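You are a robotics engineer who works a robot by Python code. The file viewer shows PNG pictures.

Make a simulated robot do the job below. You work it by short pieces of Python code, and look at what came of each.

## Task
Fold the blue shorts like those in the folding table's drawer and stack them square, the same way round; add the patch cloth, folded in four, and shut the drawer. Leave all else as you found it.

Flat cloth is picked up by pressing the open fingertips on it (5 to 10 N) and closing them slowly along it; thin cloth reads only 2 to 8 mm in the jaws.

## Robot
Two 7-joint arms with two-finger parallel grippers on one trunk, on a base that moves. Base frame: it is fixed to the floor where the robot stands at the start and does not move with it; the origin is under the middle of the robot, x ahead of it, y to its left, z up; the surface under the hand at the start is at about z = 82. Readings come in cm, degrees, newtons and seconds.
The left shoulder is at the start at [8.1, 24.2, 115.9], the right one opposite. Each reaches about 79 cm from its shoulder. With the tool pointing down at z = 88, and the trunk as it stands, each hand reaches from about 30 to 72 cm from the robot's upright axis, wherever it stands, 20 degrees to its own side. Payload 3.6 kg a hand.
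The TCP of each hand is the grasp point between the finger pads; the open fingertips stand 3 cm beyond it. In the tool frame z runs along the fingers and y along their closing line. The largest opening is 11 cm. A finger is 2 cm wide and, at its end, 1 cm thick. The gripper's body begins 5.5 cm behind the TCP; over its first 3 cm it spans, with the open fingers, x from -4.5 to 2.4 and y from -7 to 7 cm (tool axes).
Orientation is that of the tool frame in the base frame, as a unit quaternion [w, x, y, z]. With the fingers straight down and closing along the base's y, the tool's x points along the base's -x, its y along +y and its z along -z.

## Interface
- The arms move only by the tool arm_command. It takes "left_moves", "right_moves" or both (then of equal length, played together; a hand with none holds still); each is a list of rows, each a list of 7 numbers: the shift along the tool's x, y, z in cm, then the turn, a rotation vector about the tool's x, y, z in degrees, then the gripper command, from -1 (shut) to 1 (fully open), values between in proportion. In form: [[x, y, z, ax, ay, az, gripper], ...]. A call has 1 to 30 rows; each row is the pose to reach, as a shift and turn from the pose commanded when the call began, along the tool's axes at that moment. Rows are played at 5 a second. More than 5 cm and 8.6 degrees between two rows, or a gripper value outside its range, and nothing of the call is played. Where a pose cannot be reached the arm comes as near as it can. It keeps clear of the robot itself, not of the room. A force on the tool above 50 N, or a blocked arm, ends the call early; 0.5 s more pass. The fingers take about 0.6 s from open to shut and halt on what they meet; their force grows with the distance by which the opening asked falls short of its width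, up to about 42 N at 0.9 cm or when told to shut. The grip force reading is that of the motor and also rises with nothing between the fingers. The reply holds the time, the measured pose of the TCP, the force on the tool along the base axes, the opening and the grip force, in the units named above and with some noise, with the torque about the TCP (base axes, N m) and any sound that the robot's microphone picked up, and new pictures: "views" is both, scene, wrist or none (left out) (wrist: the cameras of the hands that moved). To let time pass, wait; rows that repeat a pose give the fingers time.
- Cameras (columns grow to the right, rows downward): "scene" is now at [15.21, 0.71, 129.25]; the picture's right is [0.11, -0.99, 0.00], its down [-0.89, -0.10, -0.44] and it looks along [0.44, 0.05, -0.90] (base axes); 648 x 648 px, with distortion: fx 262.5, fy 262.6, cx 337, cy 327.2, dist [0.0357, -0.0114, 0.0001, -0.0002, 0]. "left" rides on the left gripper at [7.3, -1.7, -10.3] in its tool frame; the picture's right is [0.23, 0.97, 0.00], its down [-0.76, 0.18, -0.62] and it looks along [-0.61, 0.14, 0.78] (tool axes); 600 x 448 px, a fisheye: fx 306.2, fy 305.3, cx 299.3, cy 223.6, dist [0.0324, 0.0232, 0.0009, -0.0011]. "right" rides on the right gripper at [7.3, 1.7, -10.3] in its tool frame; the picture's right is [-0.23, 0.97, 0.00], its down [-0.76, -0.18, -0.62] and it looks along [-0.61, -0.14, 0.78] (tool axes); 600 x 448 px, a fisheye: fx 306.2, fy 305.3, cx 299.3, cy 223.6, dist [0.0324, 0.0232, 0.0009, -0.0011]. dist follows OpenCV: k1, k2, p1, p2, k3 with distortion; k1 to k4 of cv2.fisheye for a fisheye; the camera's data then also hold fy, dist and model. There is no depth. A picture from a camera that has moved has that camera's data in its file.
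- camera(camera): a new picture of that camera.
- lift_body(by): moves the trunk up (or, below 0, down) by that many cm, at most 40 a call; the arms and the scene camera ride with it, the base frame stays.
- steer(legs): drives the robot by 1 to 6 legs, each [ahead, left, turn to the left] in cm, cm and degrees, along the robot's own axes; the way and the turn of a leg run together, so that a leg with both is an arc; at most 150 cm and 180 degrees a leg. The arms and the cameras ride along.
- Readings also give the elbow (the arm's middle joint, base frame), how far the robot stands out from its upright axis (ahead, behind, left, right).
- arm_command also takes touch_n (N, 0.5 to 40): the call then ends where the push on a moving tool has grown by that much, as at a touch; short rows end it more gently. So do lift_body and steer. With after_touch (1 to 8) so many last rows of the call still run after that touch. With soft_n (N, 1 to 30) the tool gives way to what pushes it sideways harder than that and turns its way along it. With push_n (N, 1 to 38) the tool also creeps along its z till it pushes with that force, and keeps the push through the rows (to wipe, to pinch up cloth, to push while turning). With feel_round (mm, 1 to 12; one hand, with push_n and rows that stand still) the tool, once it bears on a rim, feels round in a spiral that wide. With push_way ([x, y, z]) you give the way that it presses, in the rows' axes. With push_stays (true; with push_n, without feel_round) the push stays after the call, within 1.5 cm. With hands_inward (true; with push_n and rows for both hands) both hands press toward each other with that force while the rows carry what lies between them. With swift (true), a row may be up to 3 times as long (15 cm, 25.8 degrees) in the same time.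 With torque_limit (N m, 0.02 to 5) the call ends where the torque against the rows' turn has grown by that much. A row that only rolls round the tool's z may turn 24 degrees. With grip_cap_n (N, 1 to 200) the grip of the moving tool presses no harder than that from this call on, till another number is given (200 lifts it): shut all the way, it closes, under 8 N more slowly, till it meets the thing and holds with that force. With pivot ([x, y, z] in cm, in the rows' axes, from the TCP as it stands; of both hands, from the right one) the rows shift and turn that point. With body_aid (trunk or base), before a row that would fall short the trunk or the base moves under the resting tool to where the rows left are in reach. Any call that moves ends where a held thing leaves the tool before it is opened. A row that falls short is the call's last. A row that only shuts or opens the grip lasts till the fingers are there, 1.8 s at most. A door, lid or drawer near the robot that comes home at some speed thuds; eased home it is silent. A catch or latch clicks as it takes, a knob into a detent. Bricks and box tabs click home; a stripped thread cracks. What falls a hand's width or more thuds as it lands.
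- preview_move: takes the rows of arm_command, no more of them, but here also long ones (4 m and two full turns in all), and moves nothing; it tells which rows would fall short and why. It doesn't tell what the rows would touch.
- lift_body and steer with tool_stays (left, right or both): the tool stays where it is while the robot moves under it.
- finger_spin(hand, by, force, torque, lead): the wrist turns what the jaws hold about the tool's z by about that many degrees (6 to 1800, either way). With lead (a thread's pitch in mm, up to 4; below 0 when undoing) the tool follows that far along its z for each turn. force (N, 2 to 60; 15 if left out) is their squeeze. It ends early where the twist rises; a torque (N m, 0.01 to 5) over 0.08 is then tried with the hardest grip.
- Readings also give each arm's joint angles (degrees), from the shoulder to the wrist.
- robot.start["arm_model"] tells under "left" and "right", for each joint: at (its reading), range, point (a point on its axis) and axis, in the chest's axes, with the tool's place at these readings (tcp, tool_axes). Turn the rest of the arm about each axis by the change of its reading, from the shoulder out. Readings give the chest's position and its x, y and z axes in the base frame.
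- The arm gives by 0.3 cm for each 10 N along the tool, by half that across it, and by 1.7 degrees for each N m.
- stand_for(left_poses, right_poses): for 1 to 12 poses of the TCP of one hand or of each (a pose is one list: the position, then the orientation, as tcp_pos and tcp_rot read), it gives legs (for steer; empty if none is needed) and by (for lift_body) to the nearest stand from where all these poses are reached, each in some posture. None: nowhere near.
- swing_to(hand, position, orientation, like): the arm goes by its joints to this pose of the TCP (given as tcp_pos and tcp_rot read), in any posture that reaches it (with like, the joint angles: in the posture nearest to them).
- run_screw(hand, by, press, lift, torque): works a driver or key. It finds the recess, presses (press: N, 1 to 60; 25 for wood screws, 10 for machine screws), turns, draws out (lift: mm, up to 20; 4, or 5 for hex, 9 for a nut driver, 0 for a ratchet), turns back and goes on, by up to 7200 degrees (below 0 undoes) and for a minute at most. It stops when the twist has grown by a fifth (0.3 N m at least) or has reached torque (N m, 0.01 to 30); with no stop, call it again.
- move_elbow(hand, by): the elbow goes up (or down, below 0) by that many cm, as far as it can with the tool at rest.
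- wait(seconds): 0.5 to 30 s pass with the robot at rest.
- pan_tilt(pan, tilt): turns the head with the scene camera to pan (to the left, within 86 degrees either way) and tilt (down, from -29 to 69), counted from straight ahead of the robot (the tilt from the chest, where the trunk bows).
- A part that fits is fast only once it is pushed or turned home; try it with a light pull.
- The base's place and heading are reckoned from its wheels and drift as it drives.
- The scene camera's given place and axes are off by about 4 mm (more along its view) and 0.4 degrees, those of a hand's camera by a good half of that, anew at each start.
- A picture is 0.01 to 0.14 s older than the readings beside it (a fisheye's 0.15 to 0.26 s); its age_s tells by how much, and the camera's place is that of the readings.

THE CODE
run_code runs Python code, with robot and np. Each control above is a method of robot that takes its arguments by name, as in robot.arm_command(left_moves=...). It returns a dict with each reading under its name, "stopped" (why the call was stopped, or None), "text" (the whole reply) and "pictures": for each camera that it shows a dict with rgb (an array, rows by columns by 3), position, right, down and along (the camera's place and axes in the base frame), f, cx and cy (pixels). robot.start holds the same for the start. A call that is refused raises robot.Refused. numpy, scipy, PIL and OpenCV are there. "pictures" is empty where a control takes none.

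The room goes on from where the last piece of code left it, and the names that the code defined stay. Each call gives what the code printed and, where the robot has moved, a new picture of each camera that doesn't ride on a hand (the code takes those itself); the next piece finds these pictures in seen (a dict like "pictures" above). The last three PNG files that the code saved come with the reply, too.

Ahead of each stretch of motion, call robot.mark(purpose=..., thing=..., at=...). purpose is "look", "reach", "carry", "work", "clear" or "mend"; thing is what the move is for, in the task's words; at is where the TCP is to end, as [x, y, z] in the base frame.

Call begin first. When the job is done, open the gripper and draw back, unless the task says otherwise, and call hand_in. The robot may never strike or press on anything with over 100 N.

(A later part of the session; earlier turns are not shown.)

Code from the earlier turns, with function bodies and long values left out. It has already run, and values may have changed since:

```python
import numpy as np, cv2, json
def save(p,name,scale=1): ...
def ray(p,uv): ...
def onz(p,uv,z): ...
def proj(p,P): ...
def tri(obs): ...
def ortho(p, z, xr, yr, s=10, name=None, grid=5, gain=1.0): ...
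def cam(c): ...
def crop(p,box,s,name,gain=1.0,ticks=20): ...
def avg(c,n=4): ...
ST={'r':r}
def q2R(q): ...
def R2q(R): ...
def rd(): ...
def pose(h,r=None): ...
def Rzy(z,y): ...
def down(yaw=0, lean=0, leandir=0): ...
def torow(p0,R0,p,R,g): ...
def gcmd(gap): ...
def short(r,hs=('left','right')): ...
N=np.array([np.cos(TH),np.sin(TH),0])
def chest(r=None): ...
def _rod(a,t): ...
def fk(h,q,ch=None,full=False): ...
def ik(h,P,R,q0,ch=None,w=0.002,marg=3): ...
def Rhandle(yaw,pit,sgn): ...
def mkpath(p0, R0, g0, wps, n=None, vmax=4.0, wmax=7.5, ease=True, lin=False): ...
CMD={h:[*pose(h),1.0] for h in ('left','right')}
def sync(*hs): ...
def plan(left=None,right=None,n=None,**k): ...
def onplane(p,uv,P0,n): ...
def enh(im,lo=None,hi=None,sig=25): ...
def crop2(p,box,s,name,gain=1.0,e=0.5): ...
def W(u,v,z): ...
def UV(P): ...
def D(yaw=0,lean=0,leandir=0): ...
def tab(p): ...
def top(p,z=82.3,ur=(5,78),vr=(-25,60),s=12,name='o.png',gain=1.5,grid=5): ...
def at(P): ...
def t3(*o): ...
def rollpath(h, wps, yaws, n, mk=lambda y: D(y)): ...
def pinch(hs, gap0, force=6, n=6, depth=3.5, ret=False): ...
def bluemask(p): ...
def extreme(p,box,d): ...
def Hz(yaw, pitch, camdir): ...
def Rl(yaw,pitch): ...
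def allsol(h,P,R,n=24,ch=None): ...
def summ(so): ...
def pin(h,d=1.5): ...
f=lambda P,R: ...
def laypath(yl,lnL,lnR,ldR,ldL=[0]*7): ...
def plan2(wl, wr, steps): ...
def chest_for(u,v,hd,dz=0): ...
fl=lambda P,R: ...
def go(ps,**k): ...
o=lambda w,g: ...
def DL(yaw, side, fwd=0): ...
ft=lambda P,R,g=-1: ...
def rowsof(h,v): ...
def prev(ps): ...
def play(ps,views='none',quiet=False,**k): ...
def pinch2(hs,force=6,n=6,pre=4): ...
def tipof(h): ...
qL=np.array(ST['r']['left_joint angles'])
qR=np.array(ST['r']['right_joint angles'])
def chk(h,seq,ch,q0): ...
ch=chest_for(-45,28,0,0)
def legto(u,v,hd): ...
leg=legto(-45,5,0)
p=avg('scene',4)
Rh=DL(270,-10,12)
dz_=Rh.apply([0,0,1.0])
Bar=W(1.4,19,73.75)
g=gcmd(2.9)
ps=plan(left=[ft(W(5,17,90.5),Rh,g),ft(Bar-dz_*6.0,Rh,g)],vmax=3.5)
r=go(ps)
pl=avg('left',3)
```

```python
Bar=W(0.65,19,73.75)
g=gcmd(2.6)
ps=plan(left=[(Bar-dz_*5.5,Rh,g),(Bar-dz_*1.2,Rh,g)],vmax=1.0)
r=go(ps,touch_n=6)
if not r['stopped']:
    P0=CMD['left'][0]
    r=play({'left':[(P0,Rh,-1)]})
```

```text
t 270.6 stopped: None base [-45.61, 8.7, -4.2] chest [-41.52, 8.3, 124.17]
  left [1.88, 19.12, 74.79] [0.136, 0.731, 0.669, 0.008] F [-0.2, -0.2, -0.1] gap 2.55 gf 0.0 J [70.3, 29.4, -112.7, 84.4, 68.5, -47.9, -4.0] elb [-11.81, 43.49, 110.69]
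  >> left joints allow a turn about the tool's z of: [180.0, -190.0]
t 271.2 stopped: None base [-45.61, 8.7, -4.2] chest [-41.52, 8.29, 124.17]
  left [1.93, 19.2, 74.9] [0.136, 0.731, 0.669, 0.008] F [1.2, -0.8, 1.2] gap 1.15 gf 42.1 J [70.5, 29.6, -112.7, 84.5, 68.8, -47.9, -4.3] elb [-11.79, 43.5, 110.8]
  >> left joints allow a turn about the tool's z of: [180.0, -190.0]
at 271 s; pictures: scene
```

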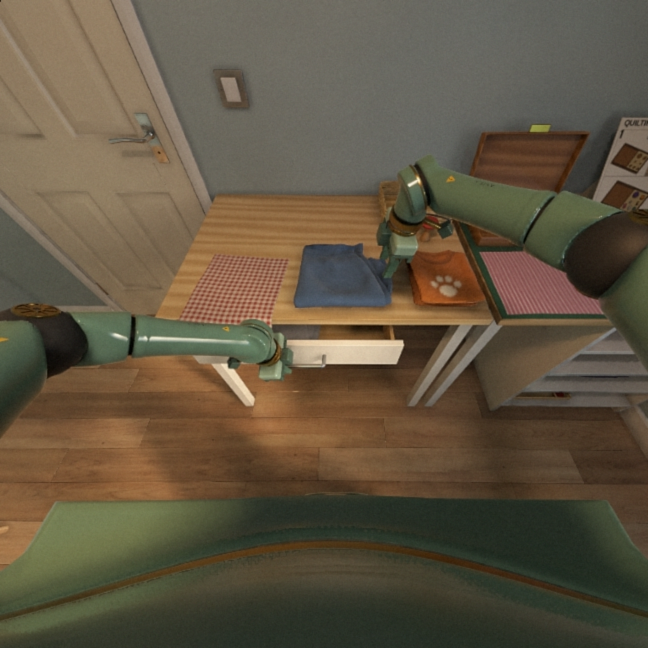

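```python
sync('left'); P0=CMD['left'][0].copy(); Rh0=CMD['left'][1]
n=16; s=(1-np.cos(np.linspace(0,np.pi,n+1)[1:]))/2
ps={'left':[(P0-N*27.0*k,Rh0,-1) for k in s]}
print(prev({'left':[(P0-N*30*k,Rh0,-1) for k in s]})[:300])
robot.mark(purpose='work',thing="folding table's drawer",at=at(P0-N*27))
r=go(ps,soft_n=8)
print(UV(pose('left')[0]),UV(P0))
p=avg('scene',4)
top(p,72.8,(-30,20),(-15,50),12,'o.png',1.3,5)
```

```text
every row is in reach
t 274.7 stopped: None base [-45.61, 8.7, -4.2] chest [-41.41, 8.33, 124.18]
  left [-24.67, 21.2, 74.74] [0.136, 0.731, 0.669, 0.014] F [7.2, 3.0, -3.2] gap 1.18 gf 42.3 J [44.1, 43.3, -113.9, 124.5, 28.2, -79.3, 38.8] elb [-22.3, 50.7, 104.01]
  >> left joints allow a turn about the tool's z of: [240.0, -230.0]
[-26.09  19.43  74.74] [ 0.59 19.29 74.9 ]
at 275 s; pictures: scene, o.png
```

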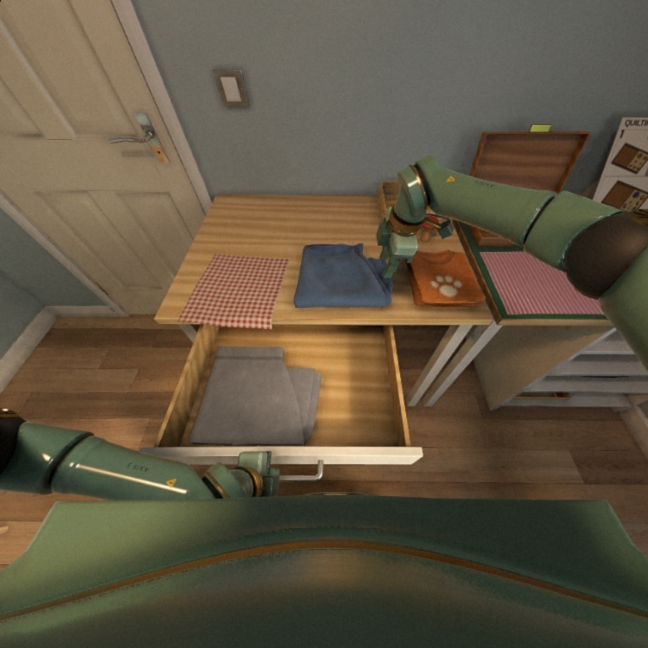

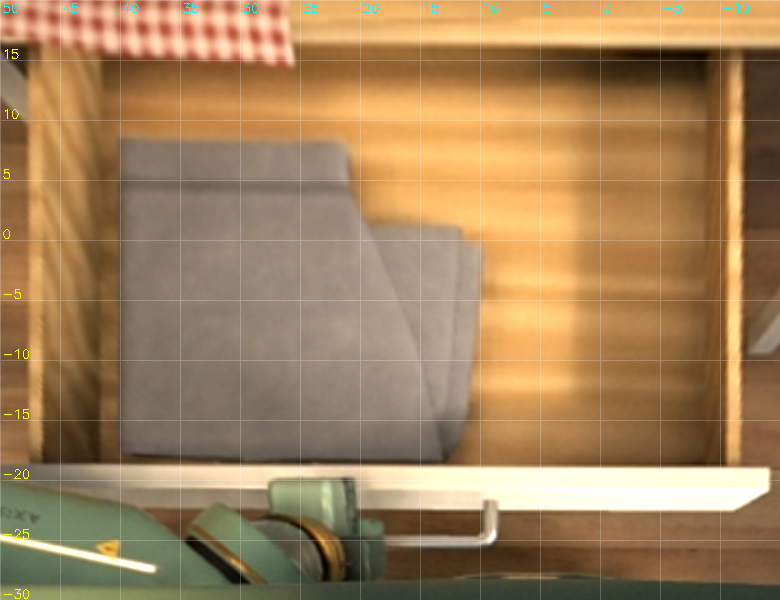

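```python
p_model=p
top(p,82.6,(5,47),(-16,30),18,'o.png',1.3,2)
pr=avg('right',3)
top(pr,82.6,(5,47),(-16,30),18,'o2.png',1.3,2)
crop2(pr,(0,0,600,448),1.5,'r.png',1.0)
```

```text
at 275 s; pictures: o.png, o2.png, r.png
```

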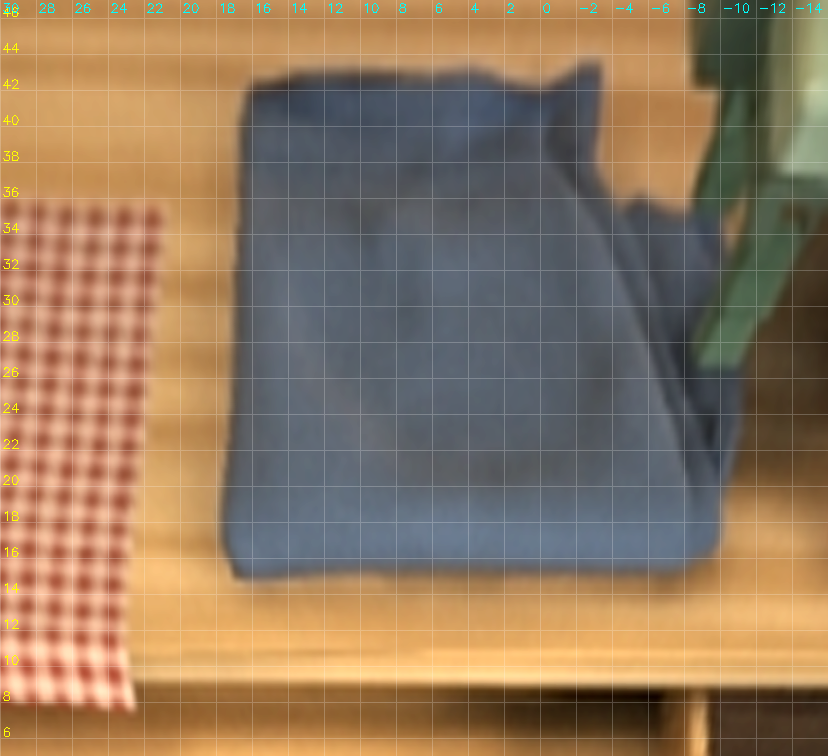

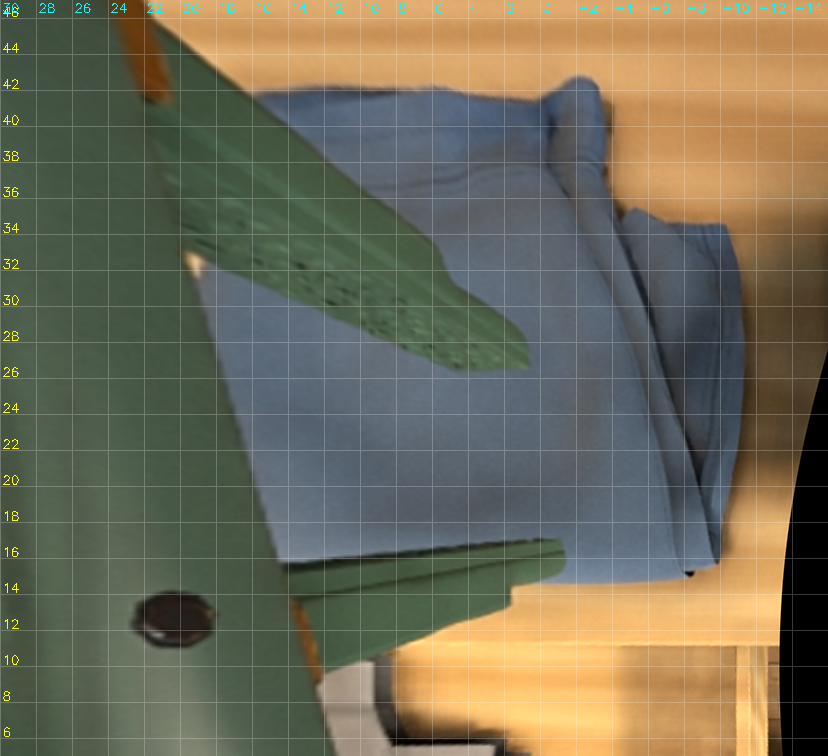

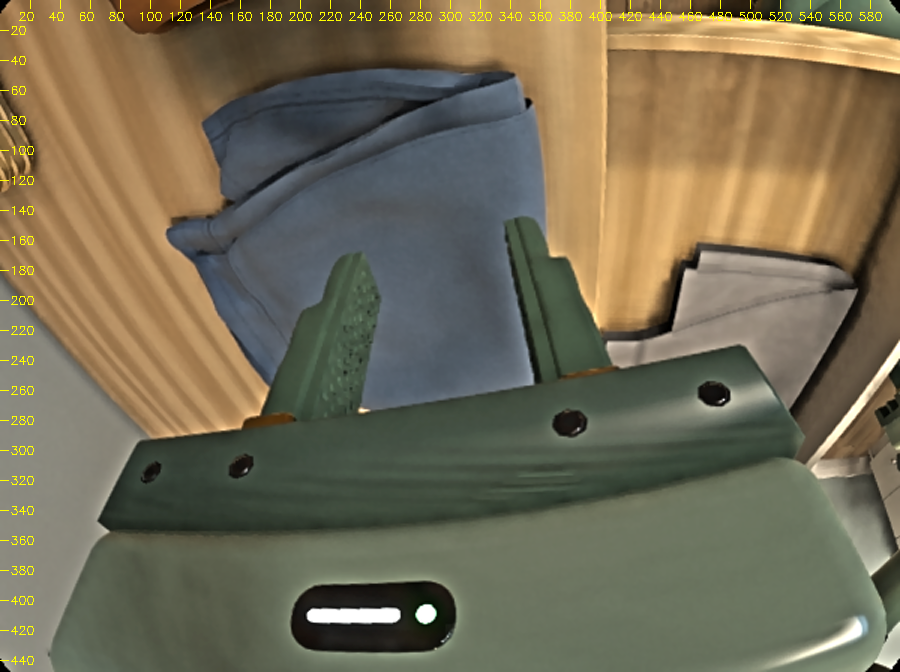

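```python
RL=DL(270,-8,7); RR=DL(-270,8,7)
sync('left'); P0=CMD['left'][0].copy(); Rh0=CMD['left'][1]
g6=gcmd(6.0); g26=gcmd(2.6)
robot.mark(purpose='clear',thing="drawer handle",at=at(P0-dz_*8))
r=play({'left':[(P0,Rh0,g26)]},quiet=True)
print(r['left_finger_gap'],r['left_force'])
robot.mark(purpose='reach',thing="blue shorts",at=at(W(16.5,14.5,89)))
wl=[(P0-dz_*4+N*0.3,Rh0,g26),(P0-dz_*9.5+N*1.5,Rh0,g26),ft(W(-12,18,88),RL,gcmd(4)),ft(W(9,15,90),RL,g6),ft(W(16.6,14.5,86.3),RL,g6)]
pr0,Rr0,gr0=CMD['right']
wr=[(pr0,Rr0,gr0),(pr0,Rr0,gr0),(pr0,Rr0,gr0),ft(W(16.8,-5.3,90),RR,g6),ft(W(16.6,-4.5,86.3),RR,g6)]
ps=plan2(wl,wr,[2,2,5,6,4])
print(prev(ps))
r=go(ps)
pl=avg('left',3);pr=avg('right',3)
top(pl,82.6,(8,26),(2,26),30,'o.png',1.3,1)
top(pr,82.6,(8,26),(-16,8),30,'o2.png',1.3,1)
```

```text
2.55 [-0.2, -0.1, 0.1]
left hand would fall short: row 5, 6 (row 5: joint 4 at its end (1 is at the shoulder); short by 2.3 cm and 1.0 degrees; another posture of the arm reaches the last pose; with body_aid the robot looks for a place from which the rows are in reach)
NOT PLAYED: left hand would fall short: row 5, 6 (row 5: joint 4 at its end (1 is at the shoulder); short by 2.3 cm and 1.0 degrees; another posture of the arm reaches the last pose; with body_aid the robot looks for a place from which the rows are in reach)
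at 276 s; pictures: scene, o.png, o2.png
```

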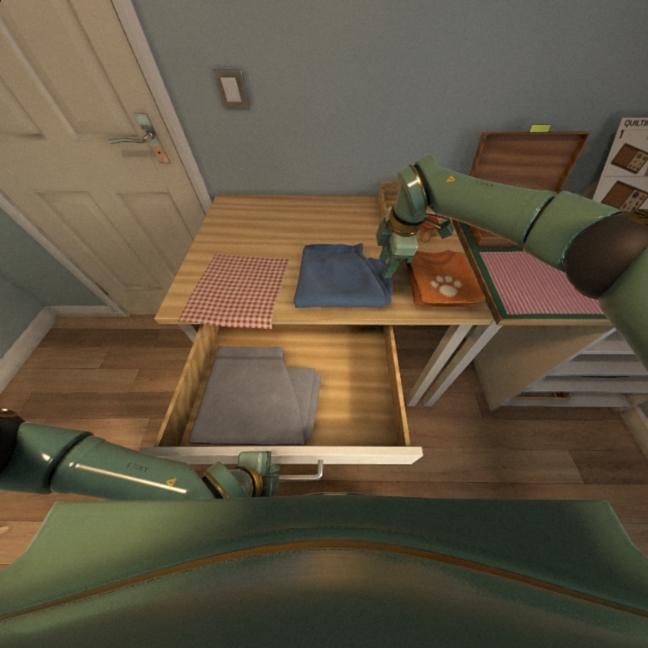

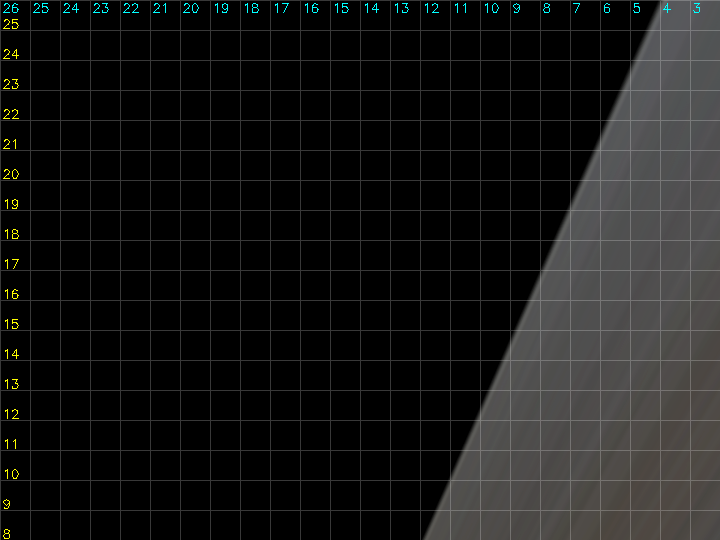

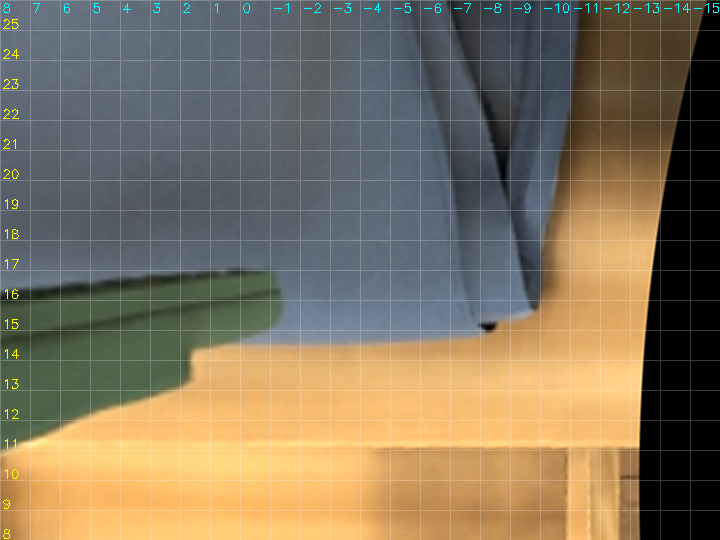

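```python
print(UV(tipof('left')))
wl=[ft(W(-26.2,19,75.5),DL(270,-10,9),g26),ft(W(-25.8,16,81.2),DL(270,-6,2),g26),ft(W(-12,15,87),DL(270,-8,4),gcmd(4)),ft(W(9,14.5,89.5),RL,g6),ft(W(16.6,14.5,86.3),RL,g6)]
ps=plan2(wl,wr,[2,3,5,6,4])
for w in ps['left'][:9]: print(np.round(UV(w[0]+w[1].apply([0,0,3])),1))
print(prev(ps))
```

```text
[-25.45  18.93  71.85]
[-25.9  19.   73.7]
[-26.2  19.   75.5]
[-26.2  18.4  77.5]
[-26.   17.   79.5]
[-25.8  16.   81.2]
[-24.6  15.6  82.6]
[-22.2  15.3  84. ]
[-18.9  15.2  85.2]
[-15.3  15.1  86.2]
every row is in reach
at 276 s; pictures: scene
```

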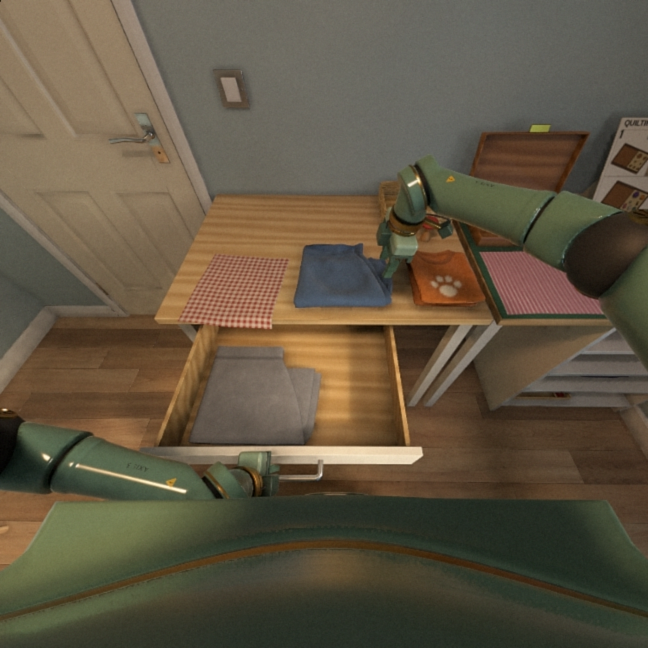

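```python
r=go(ps)
pl=avg('left',3);pr=avg('right',3)
top(pl,82.6,(8,26),(2,26),30,'o.png',1.3,1)
top(pr,82.6,(8,26),(-16,8),30,'o2.png',1.3,1)
print(UV(tipof('left')),UV(tipof('right')))
```

```text
t 280.9 stopped: None base [-45.61, 8.7, -4.2] chest [-41.5, 8.31, 124.17]
  left [16.95, 13.59, 89.12] [0.092, 0.73, 0.677, -0.017] F [0.3, 0.2, 0.1] gap 5.96 gf 0.0 J [75.2, 9.9, -79.6, 46.2, 98.0, -83.5, -30.9] elb [-8.41, 32.7, 113.48]
  right [15.91, -6.05, 89.22] [0.093, -0.682, 0.725, 0.004] F [-0.1, 0.0, 0.0] gap 6.03 gf 0.0 J [79.6, 10.9, -90.7, 46.2, -118.4, 77.8, 103.1] elb [-11.69, -21.11, 115.19]
  >> left joints allow a turn about the tool's z of: [140.0, -200.0]
  >> right joints allow a turn about the tool's z of: [70.0, -270.0]
[16.6 14.5 86.3] [16.6 -4.5 86.3]
at 281 s; pictures: scene, o.png, o2.png
```

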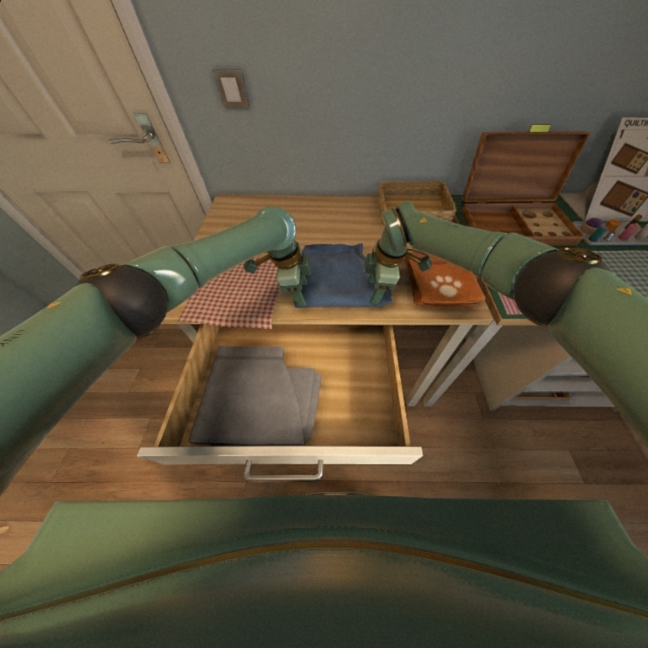

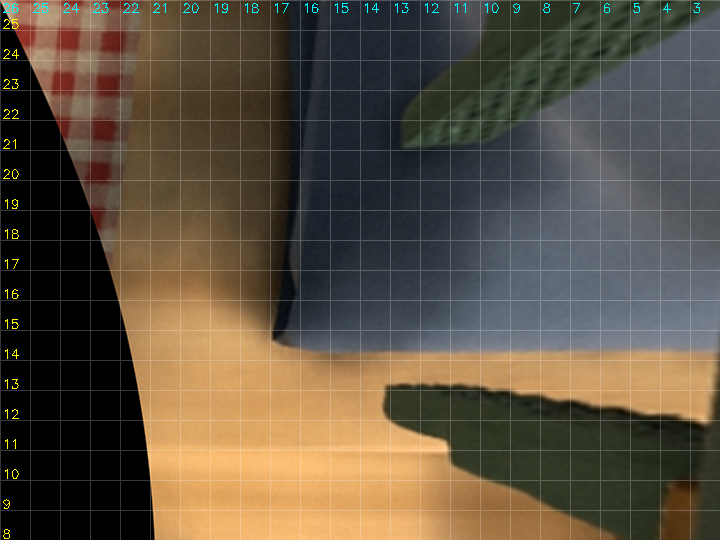

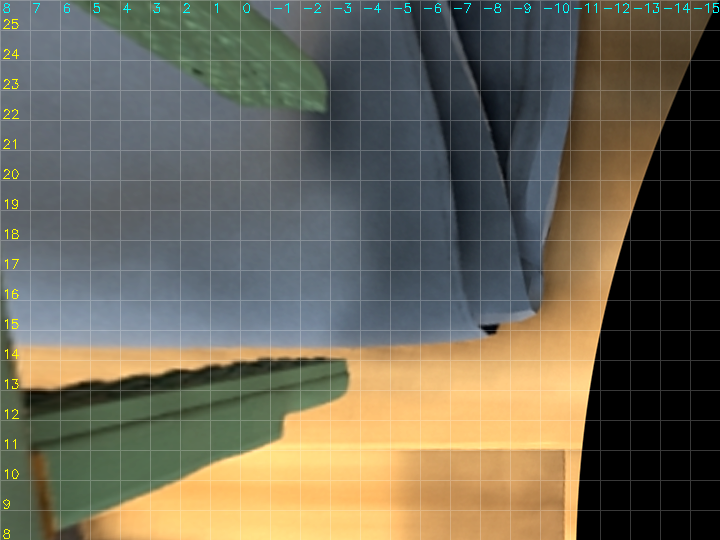

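```python
robot.mark(purpose='reach',thing="blue shorts",at=at(W(16.3,14.5,85.6)))
ps=plan2([ft(W(16.6,14.3,83.2),RL,g6)],[ft(W(16.65,-4.6,83.2),RR,g6)],[4])
r=go(ps)
r=pinch2(['left','right'],force=7,n=8,pre=4)
print(UV(tipof('left')),UV(tipof('right')))
pl=avg('left',3);pr=avg('right',3)
crop2(pl,(120,20,500,320),2.2,'l.png',1.2);crop2(pr,(100,20,480,320),2.2,'r.png',1.2)
```

```text
t 282.3 stopped: None base [-45.61, 8.7, -4.2] chest [-41.5, 8.3, 124.17]
  left [16.88, 13.45, 85.98] [0.093, 0.73, 0.677, -0.015] F [-0.1, -0.1, 0.9] gap 5.96 gf 0.2 J [72.5, 7.0, -79.4, 40.3, 95.4, -79.2, -35.4] elb [-8.9, 31.21, 112.09]
  right [15.93, -6.13, 86.05] [0.093, -0.682, 0.725, 0.004] F [-0.1, -0.2, 0.2] gap 6.03 gf 0.0 J [76.4, 7.9, -90.2, 39.4, -117.7, 74.4, 100.4] elb [-12.0, -19.41, 113.61]
  >> left joints allow a turn about the tool's z of: [130.0, -210.0]
  >> right joints allow a turn about the tool's z of: [70.0, -270.0]
t 285.7 stopped: None base [-45.61, 8.7, -4.2] chest [-41.63, 8.29, 124.21]
  left [16.99, 13.22, 85.67] [0.095, 0.729, 0.677, -0.016] F [1.1, -1.0, 7.3] gap 1.07 gf 39.9 J [72.3, 5.8, -78.8, 37.8, 95.1, -78.4, -37.2] elb [-9.0, 30.6, 111.98]
  right [16.13, -5.96, 85.82] [0.094, -0.683, 0.725, 0.003] F [-0.1, -0.1, 7.6] gap 1.15 gf 40.7 J [76.1, 6.4, -90.0, 36.5, -117.3, 74.0, 99.0] elb [-11.88, -18.6, 113.39]
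  >> left joints allow a turn about the tool's z of: [130.0, -210.0]
  >> right joints allow a turn about the tool's z of: [80.0, -270.0]
[16.38 13.92 82.73] [16.87 -4.4  82.87]
at 286 s; pictures: scene, l.png, r.png
```

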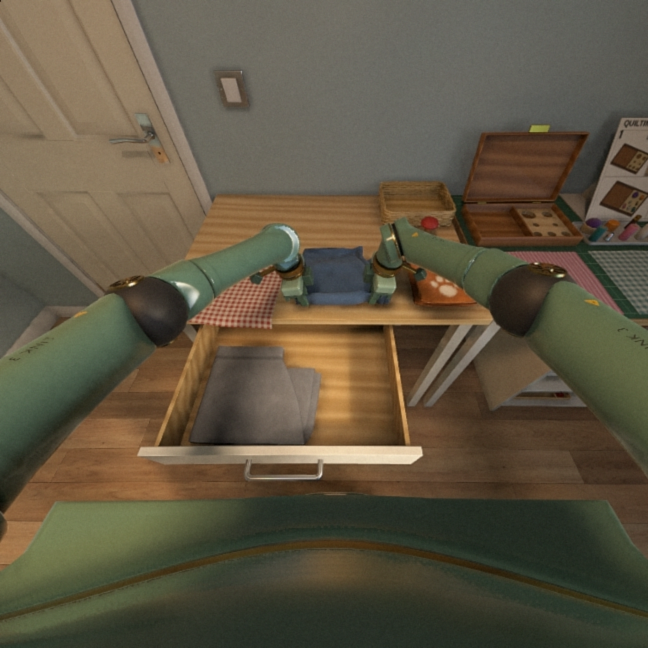

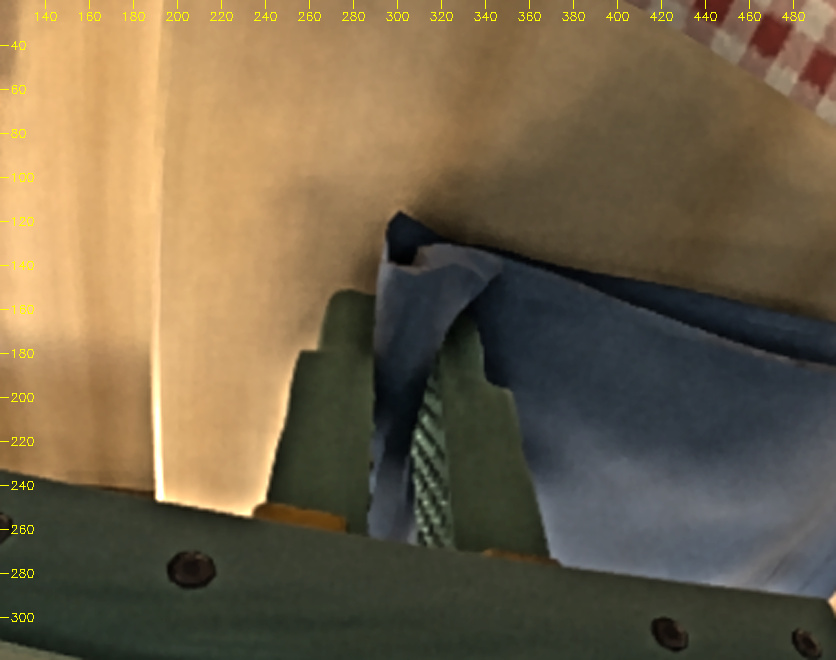

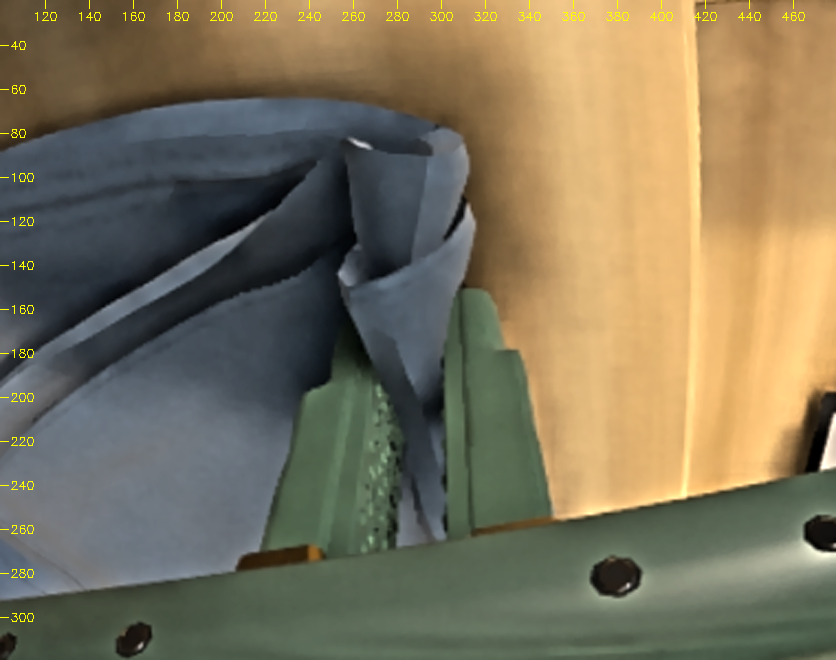

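```python
vl,vr=14.0,-4.5
robot.mark(purpose='carry',thing="blue shorts",at=at(W(3,14,111)))
way=[(16.8,86),(17,96),(14,106),(8,108.5),(3.5,108.5)]
wl=[ft(W(u,vl,z),RL) for u,z in way]; wr=[ft(W(u,vr,z),RR) for u,z in way]
ps=plan2(wl,wr,[3,5,5,4,5])
r=go(ps)
p=avg('scene',3)
crop2(p,(200,120,480,420),3,'s.png',1.1)
pl=avg('left',2);pr=avg('right',2)
crop2(pl,(0,0,600,448),1.3,'l.png',1.2);crop2(pr,(0,0,600,448),1.3,'r.png',1.2)
```

```text
t 290.5 stopped: None base [-45.61, 8.7, -4.2] chest [-41.5, 8.3, 124.19]
  left [4.2, 14.11, 111.1] [0.089, 0.733, 0.674, -0.008] F [0.0, -0.1, -1.3] gap 1.04 gf 37.3 J [96.7, 29.9, -80.5, 99.4, 124.0, -109.6, 14.0] elb [-8.61, 43.3, 124.91]
  right [2.8, -5.1, 111.08] [0.092, -0.682, 0.725, 0.005] F [-0.1, 0.1, -1.6] gap 1.11 gf 38.9 J [102.4, 32.6, -88.0, 100.5, -118.4, 101.7, 126.2] elb [-14.7, -32.21, 127.29]
  >> left joints allow a turn about the tool's z of: [210.0, -200.0]
  >> right joints allow a turn about the tool's z of: [70.0, -300.0]
at 292 s; pictures: scene, s.png, l.png, r.png
```

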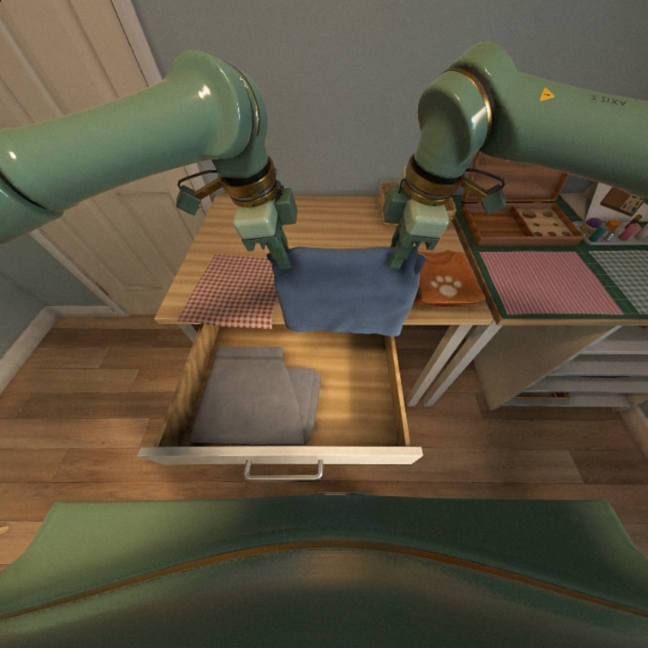

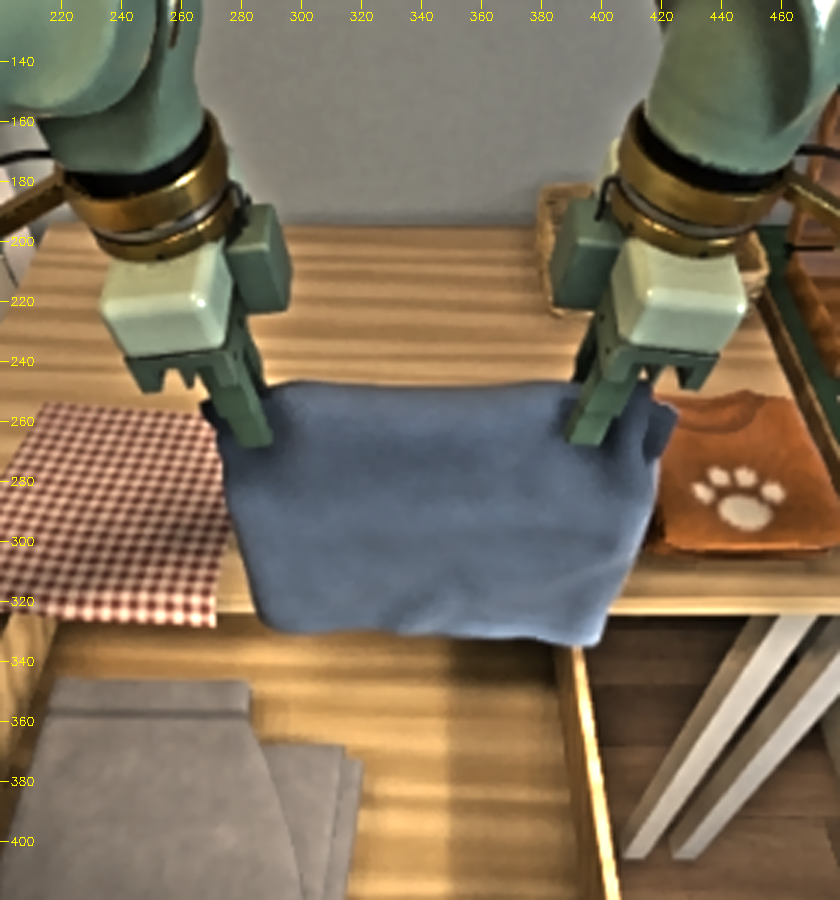

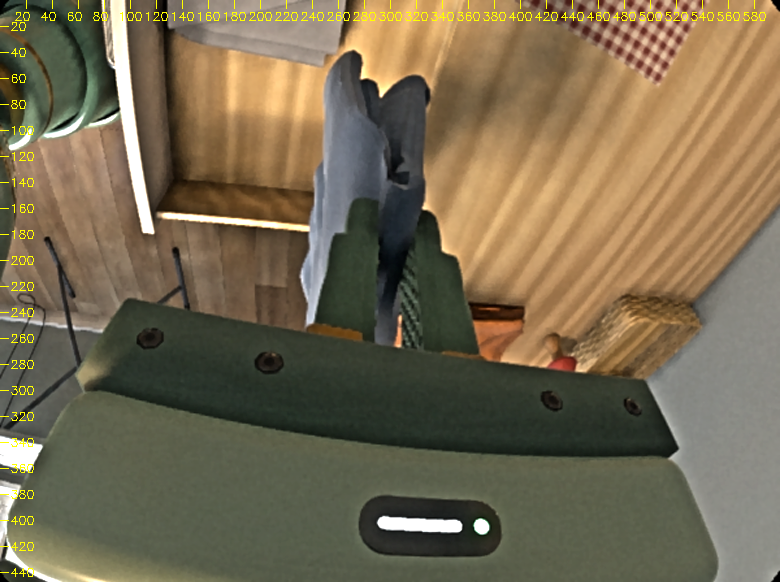

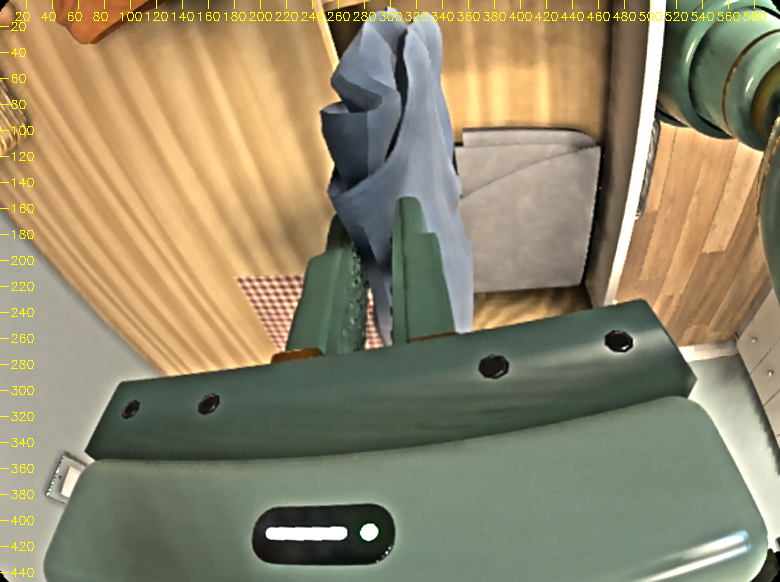

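```python
print(UV(p['position']))
for uu in (1.5,3.5,5.5):
    print(uu,[np.round(UV(onplane(p,np.array([q]),W(uu,0,0),N)),1).tolist() for q in [(291,329),(340,331),(397,334),(340,247),(268,256),(424,256),(277,280),(416,280)]])
H0=72.8
def laypath(vl,vr,H0,uend=-15.0):
    way=[(6,H0+25,7),(6.3,H0+22,7),(3.5,H0+19,7),(-2,H0+13.5,6),(-9,H0+6.8,4),(uend,H0+1.2,2)]
    return [ft(W(u,vl,z),DL(270,-8,f)) for u,z,f in way],[ft(W(u,vr,z),DL(-270,8,f)) for u,z,f in way]
wl,wr=laypath(vl,vr,H0)
ps=plan2(wl,wr,[5,2,3,4,5,5]); print(prev(ps))
```

```text
[-32.5    5.37 138.6 ]
1.5 [[[1.5, 15.6, 90.9]], [[1.5, 4.6, 90.1]], [[1.5, -8.4, 88.9]], [[1.5, 4.8, 112.8]], [[1.5, 16.4, 111.1]], [[1.5, -8.6, 111.0]], [[1.5, 15.9, 105.8]], [[1.5, -8.6, 105.8]]]
3.5 [[[3.5, 16.2, 88.1]], [[3.5, 4.6, 87.3]], [[3.5, -9.2, 86.0]], [[3.5, 4.8, 111.3]], [[3.5, 17.0, 109.4]], [[3.5, -9.5, 109.4]], [[3.5, 16.5, 103.9]], [[3.5, -9.5, 103.8]]]
5.5 [[[5.5, 16.8, 85.3]], [[5.5, 4.5, 84.4]], [[5.5, -10.1, 83.0]], [[5.5, 4.8, 109.8]], [[5.5, 17.6, 107.8]], [[5.5, -10.3, 107.8]], [[5.5, 17.1, 102.0]], [[5.5, -10.3, 101.9]]]
every row is in reach
at 292 s; pictures: scene
```

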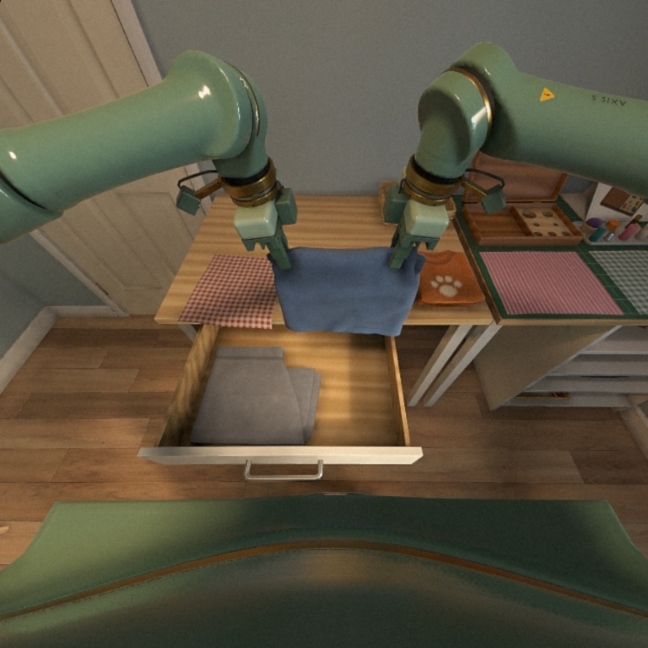

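```python
robot.mark(purpose='carry',thing="blue shorts",at=at(W(3.2,37.4,111)))
r=robot.steer(legs=[[0,23,0]]); short(r); sync()
print(UV(np.r_[r['robot x, y, heading'][:2],0]),UV(tipof('left')),UV(tipof('right')))
p=avg('scene',4)
top(p,72.8,(-30,20),(-5,55),14,'o.png',1.3,2)
crop2(p,(200,180,480,480),3,'s.png',1.1)
```

```text
t 293.9 stopped: None base [-43.94, 31.43, -4.0] chest [-39.86, 30.86, 124.17]
  left [5.81, 36.61, 111.08] [0.088, 0.734, 0.673, -0.009] F [-0.2, -0.6, -0.6] gap 1.04 gf 37.9 J [96.7, 29.9, -80.5, 99.5, 124.1, -109.6, 14.1] elb [-6.91, 65.91, 124.9]
  right [4.42, 17.37, 111.0] [0.09, -0.681, 0.726, 0.005] F [0.2, 0.3, -1.3] gap 1.11 gf 38.7 J [102.5, 32.5, -88.1, 100.5, -118.4, 101.9, 126.2] elb [-13.1, -9.51, 127.31]
[-46.03  28.29   0.  ] [  3.59  36.53 108.13] [  3.54  18.05 108.05]
at 295 s; pictures: scene, o.png, s.png
```

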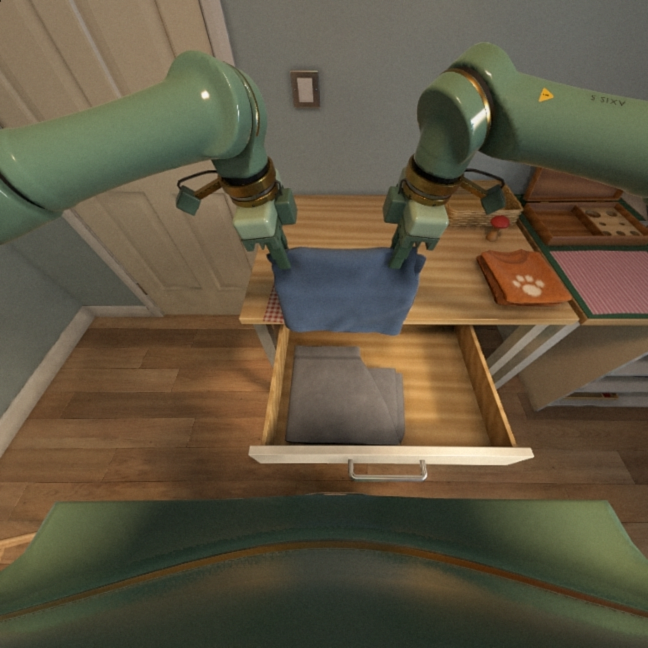

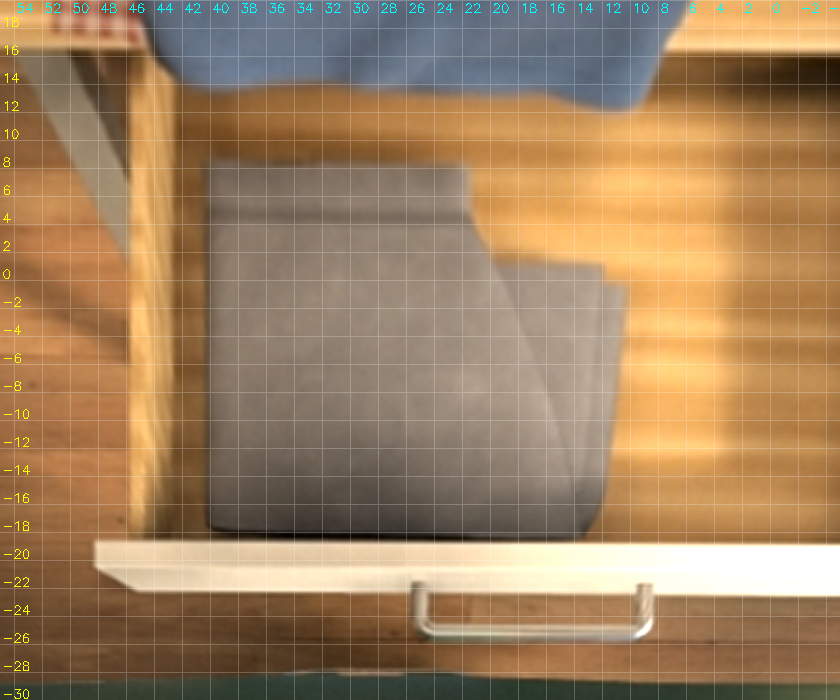

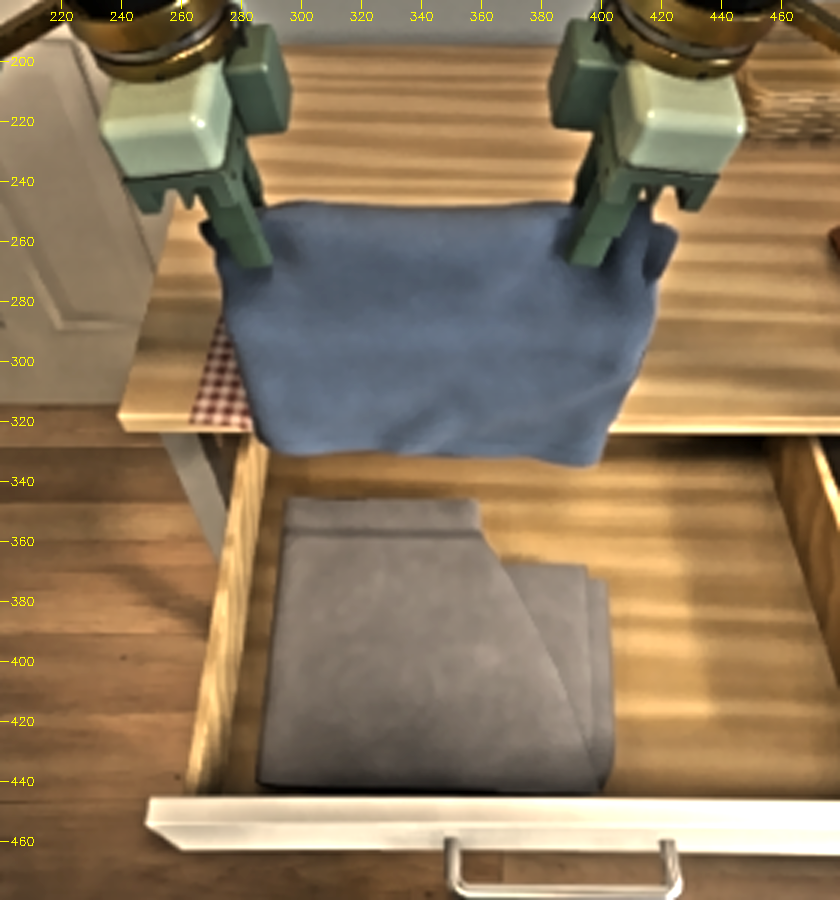

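```python
pl=avg('left',3);pr=avg('right',3)
top(pl,86.4,(-8,18),(15,48),26,'o.png',1.3,1)
top(pr,86.4,(-8,18),(5,38),26,'o2.png',1.3,1)
print(UV(pl['position']),UV(pr['position']))
crop2(pl,(150,0,450,200),3,'l.png',1.2)
```

```text
[  0.44  45.57 120.04] [  0.48   9.1  119.99]
at 295 s; pictures: o.png, o2.png, l.png
```

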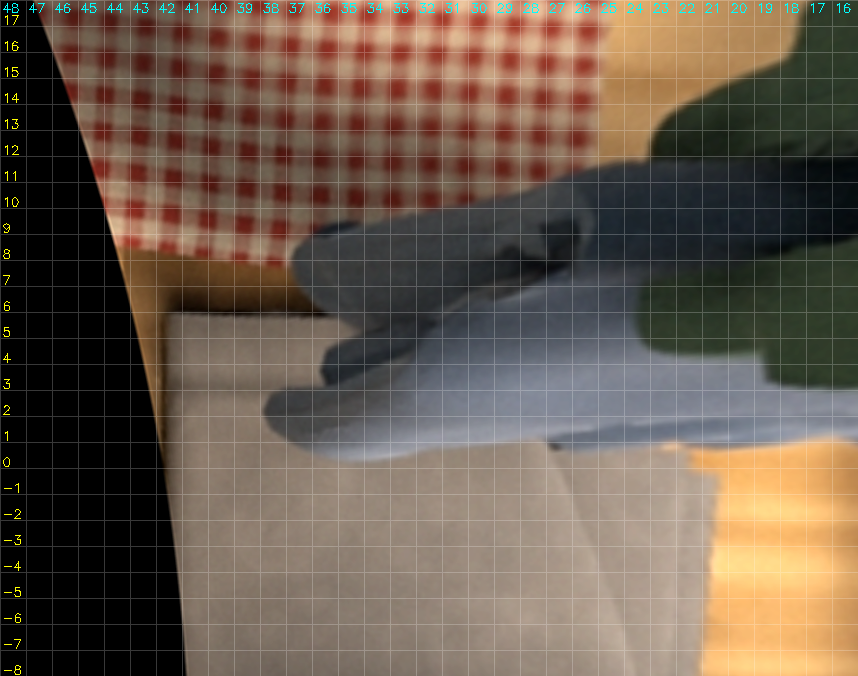

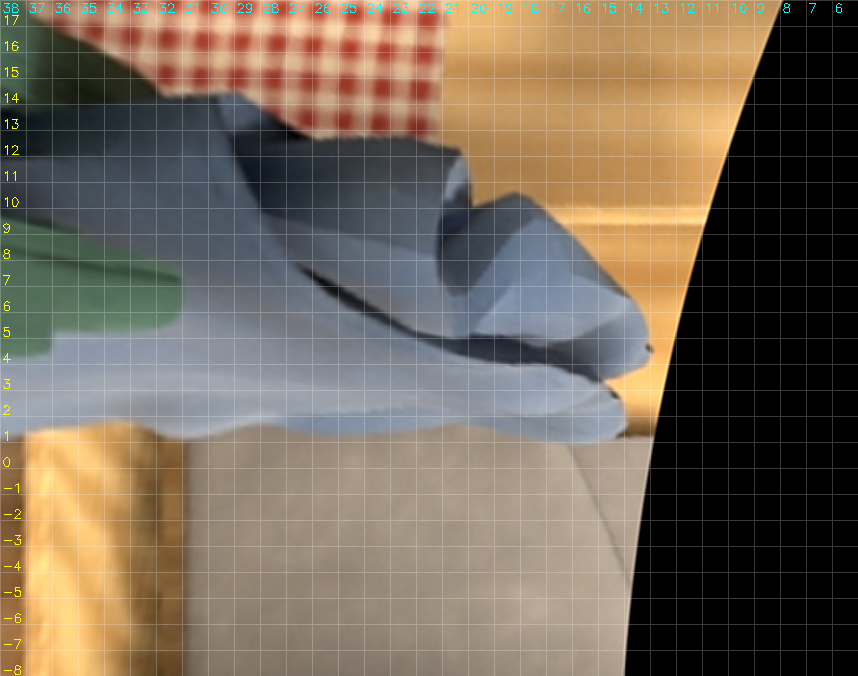

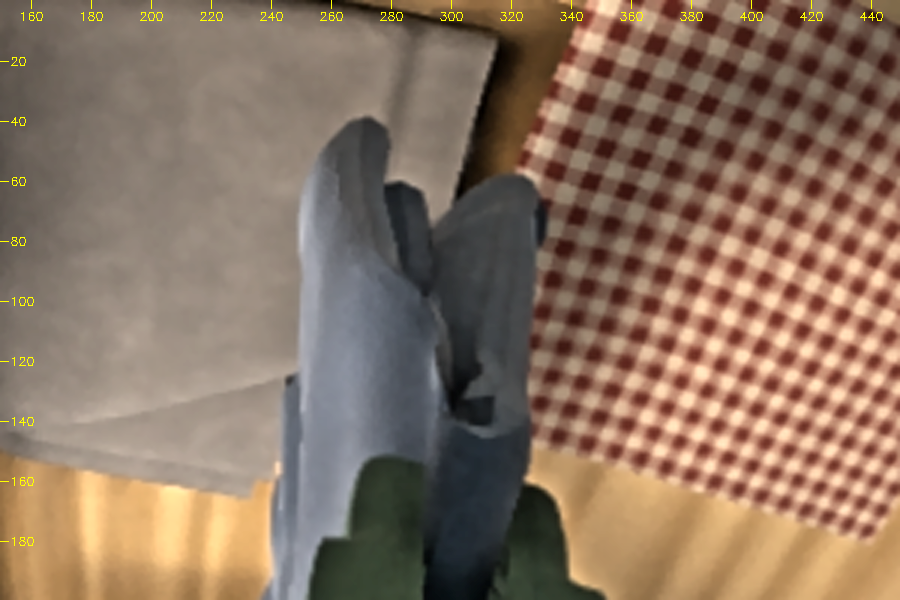

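```python
print(t3((pl,(315.3,12.5)),(p,(294.5,345.7))))
print(t3((pl,(233,164.5)),(p,(395.5,368))))
print(t3((p_model,(218.5,346.5)),(p,(294.5,345.7))))
top(pl,72.3,(-22,14),(5,48),20,'o.png',1.3,1)
top(pr,72.3,(-22,14),(5,48),20,'o2.png',1.3,1)
top(p,72.3,(-22,14),(5,48),20,'o3.png',1.3,1)
```

```text
(array([ 7.88, 40.13, 73.86]), array([0.15, 0.15]))
(array([-0.41, 12.5 , 75.63]), array([0.09, 0.09]))
(array([ 9.34, 40.74, 71.16]), array([0.1, 0.1]))
at 295 s; pictures: o.png, o2.png, o3.png
```

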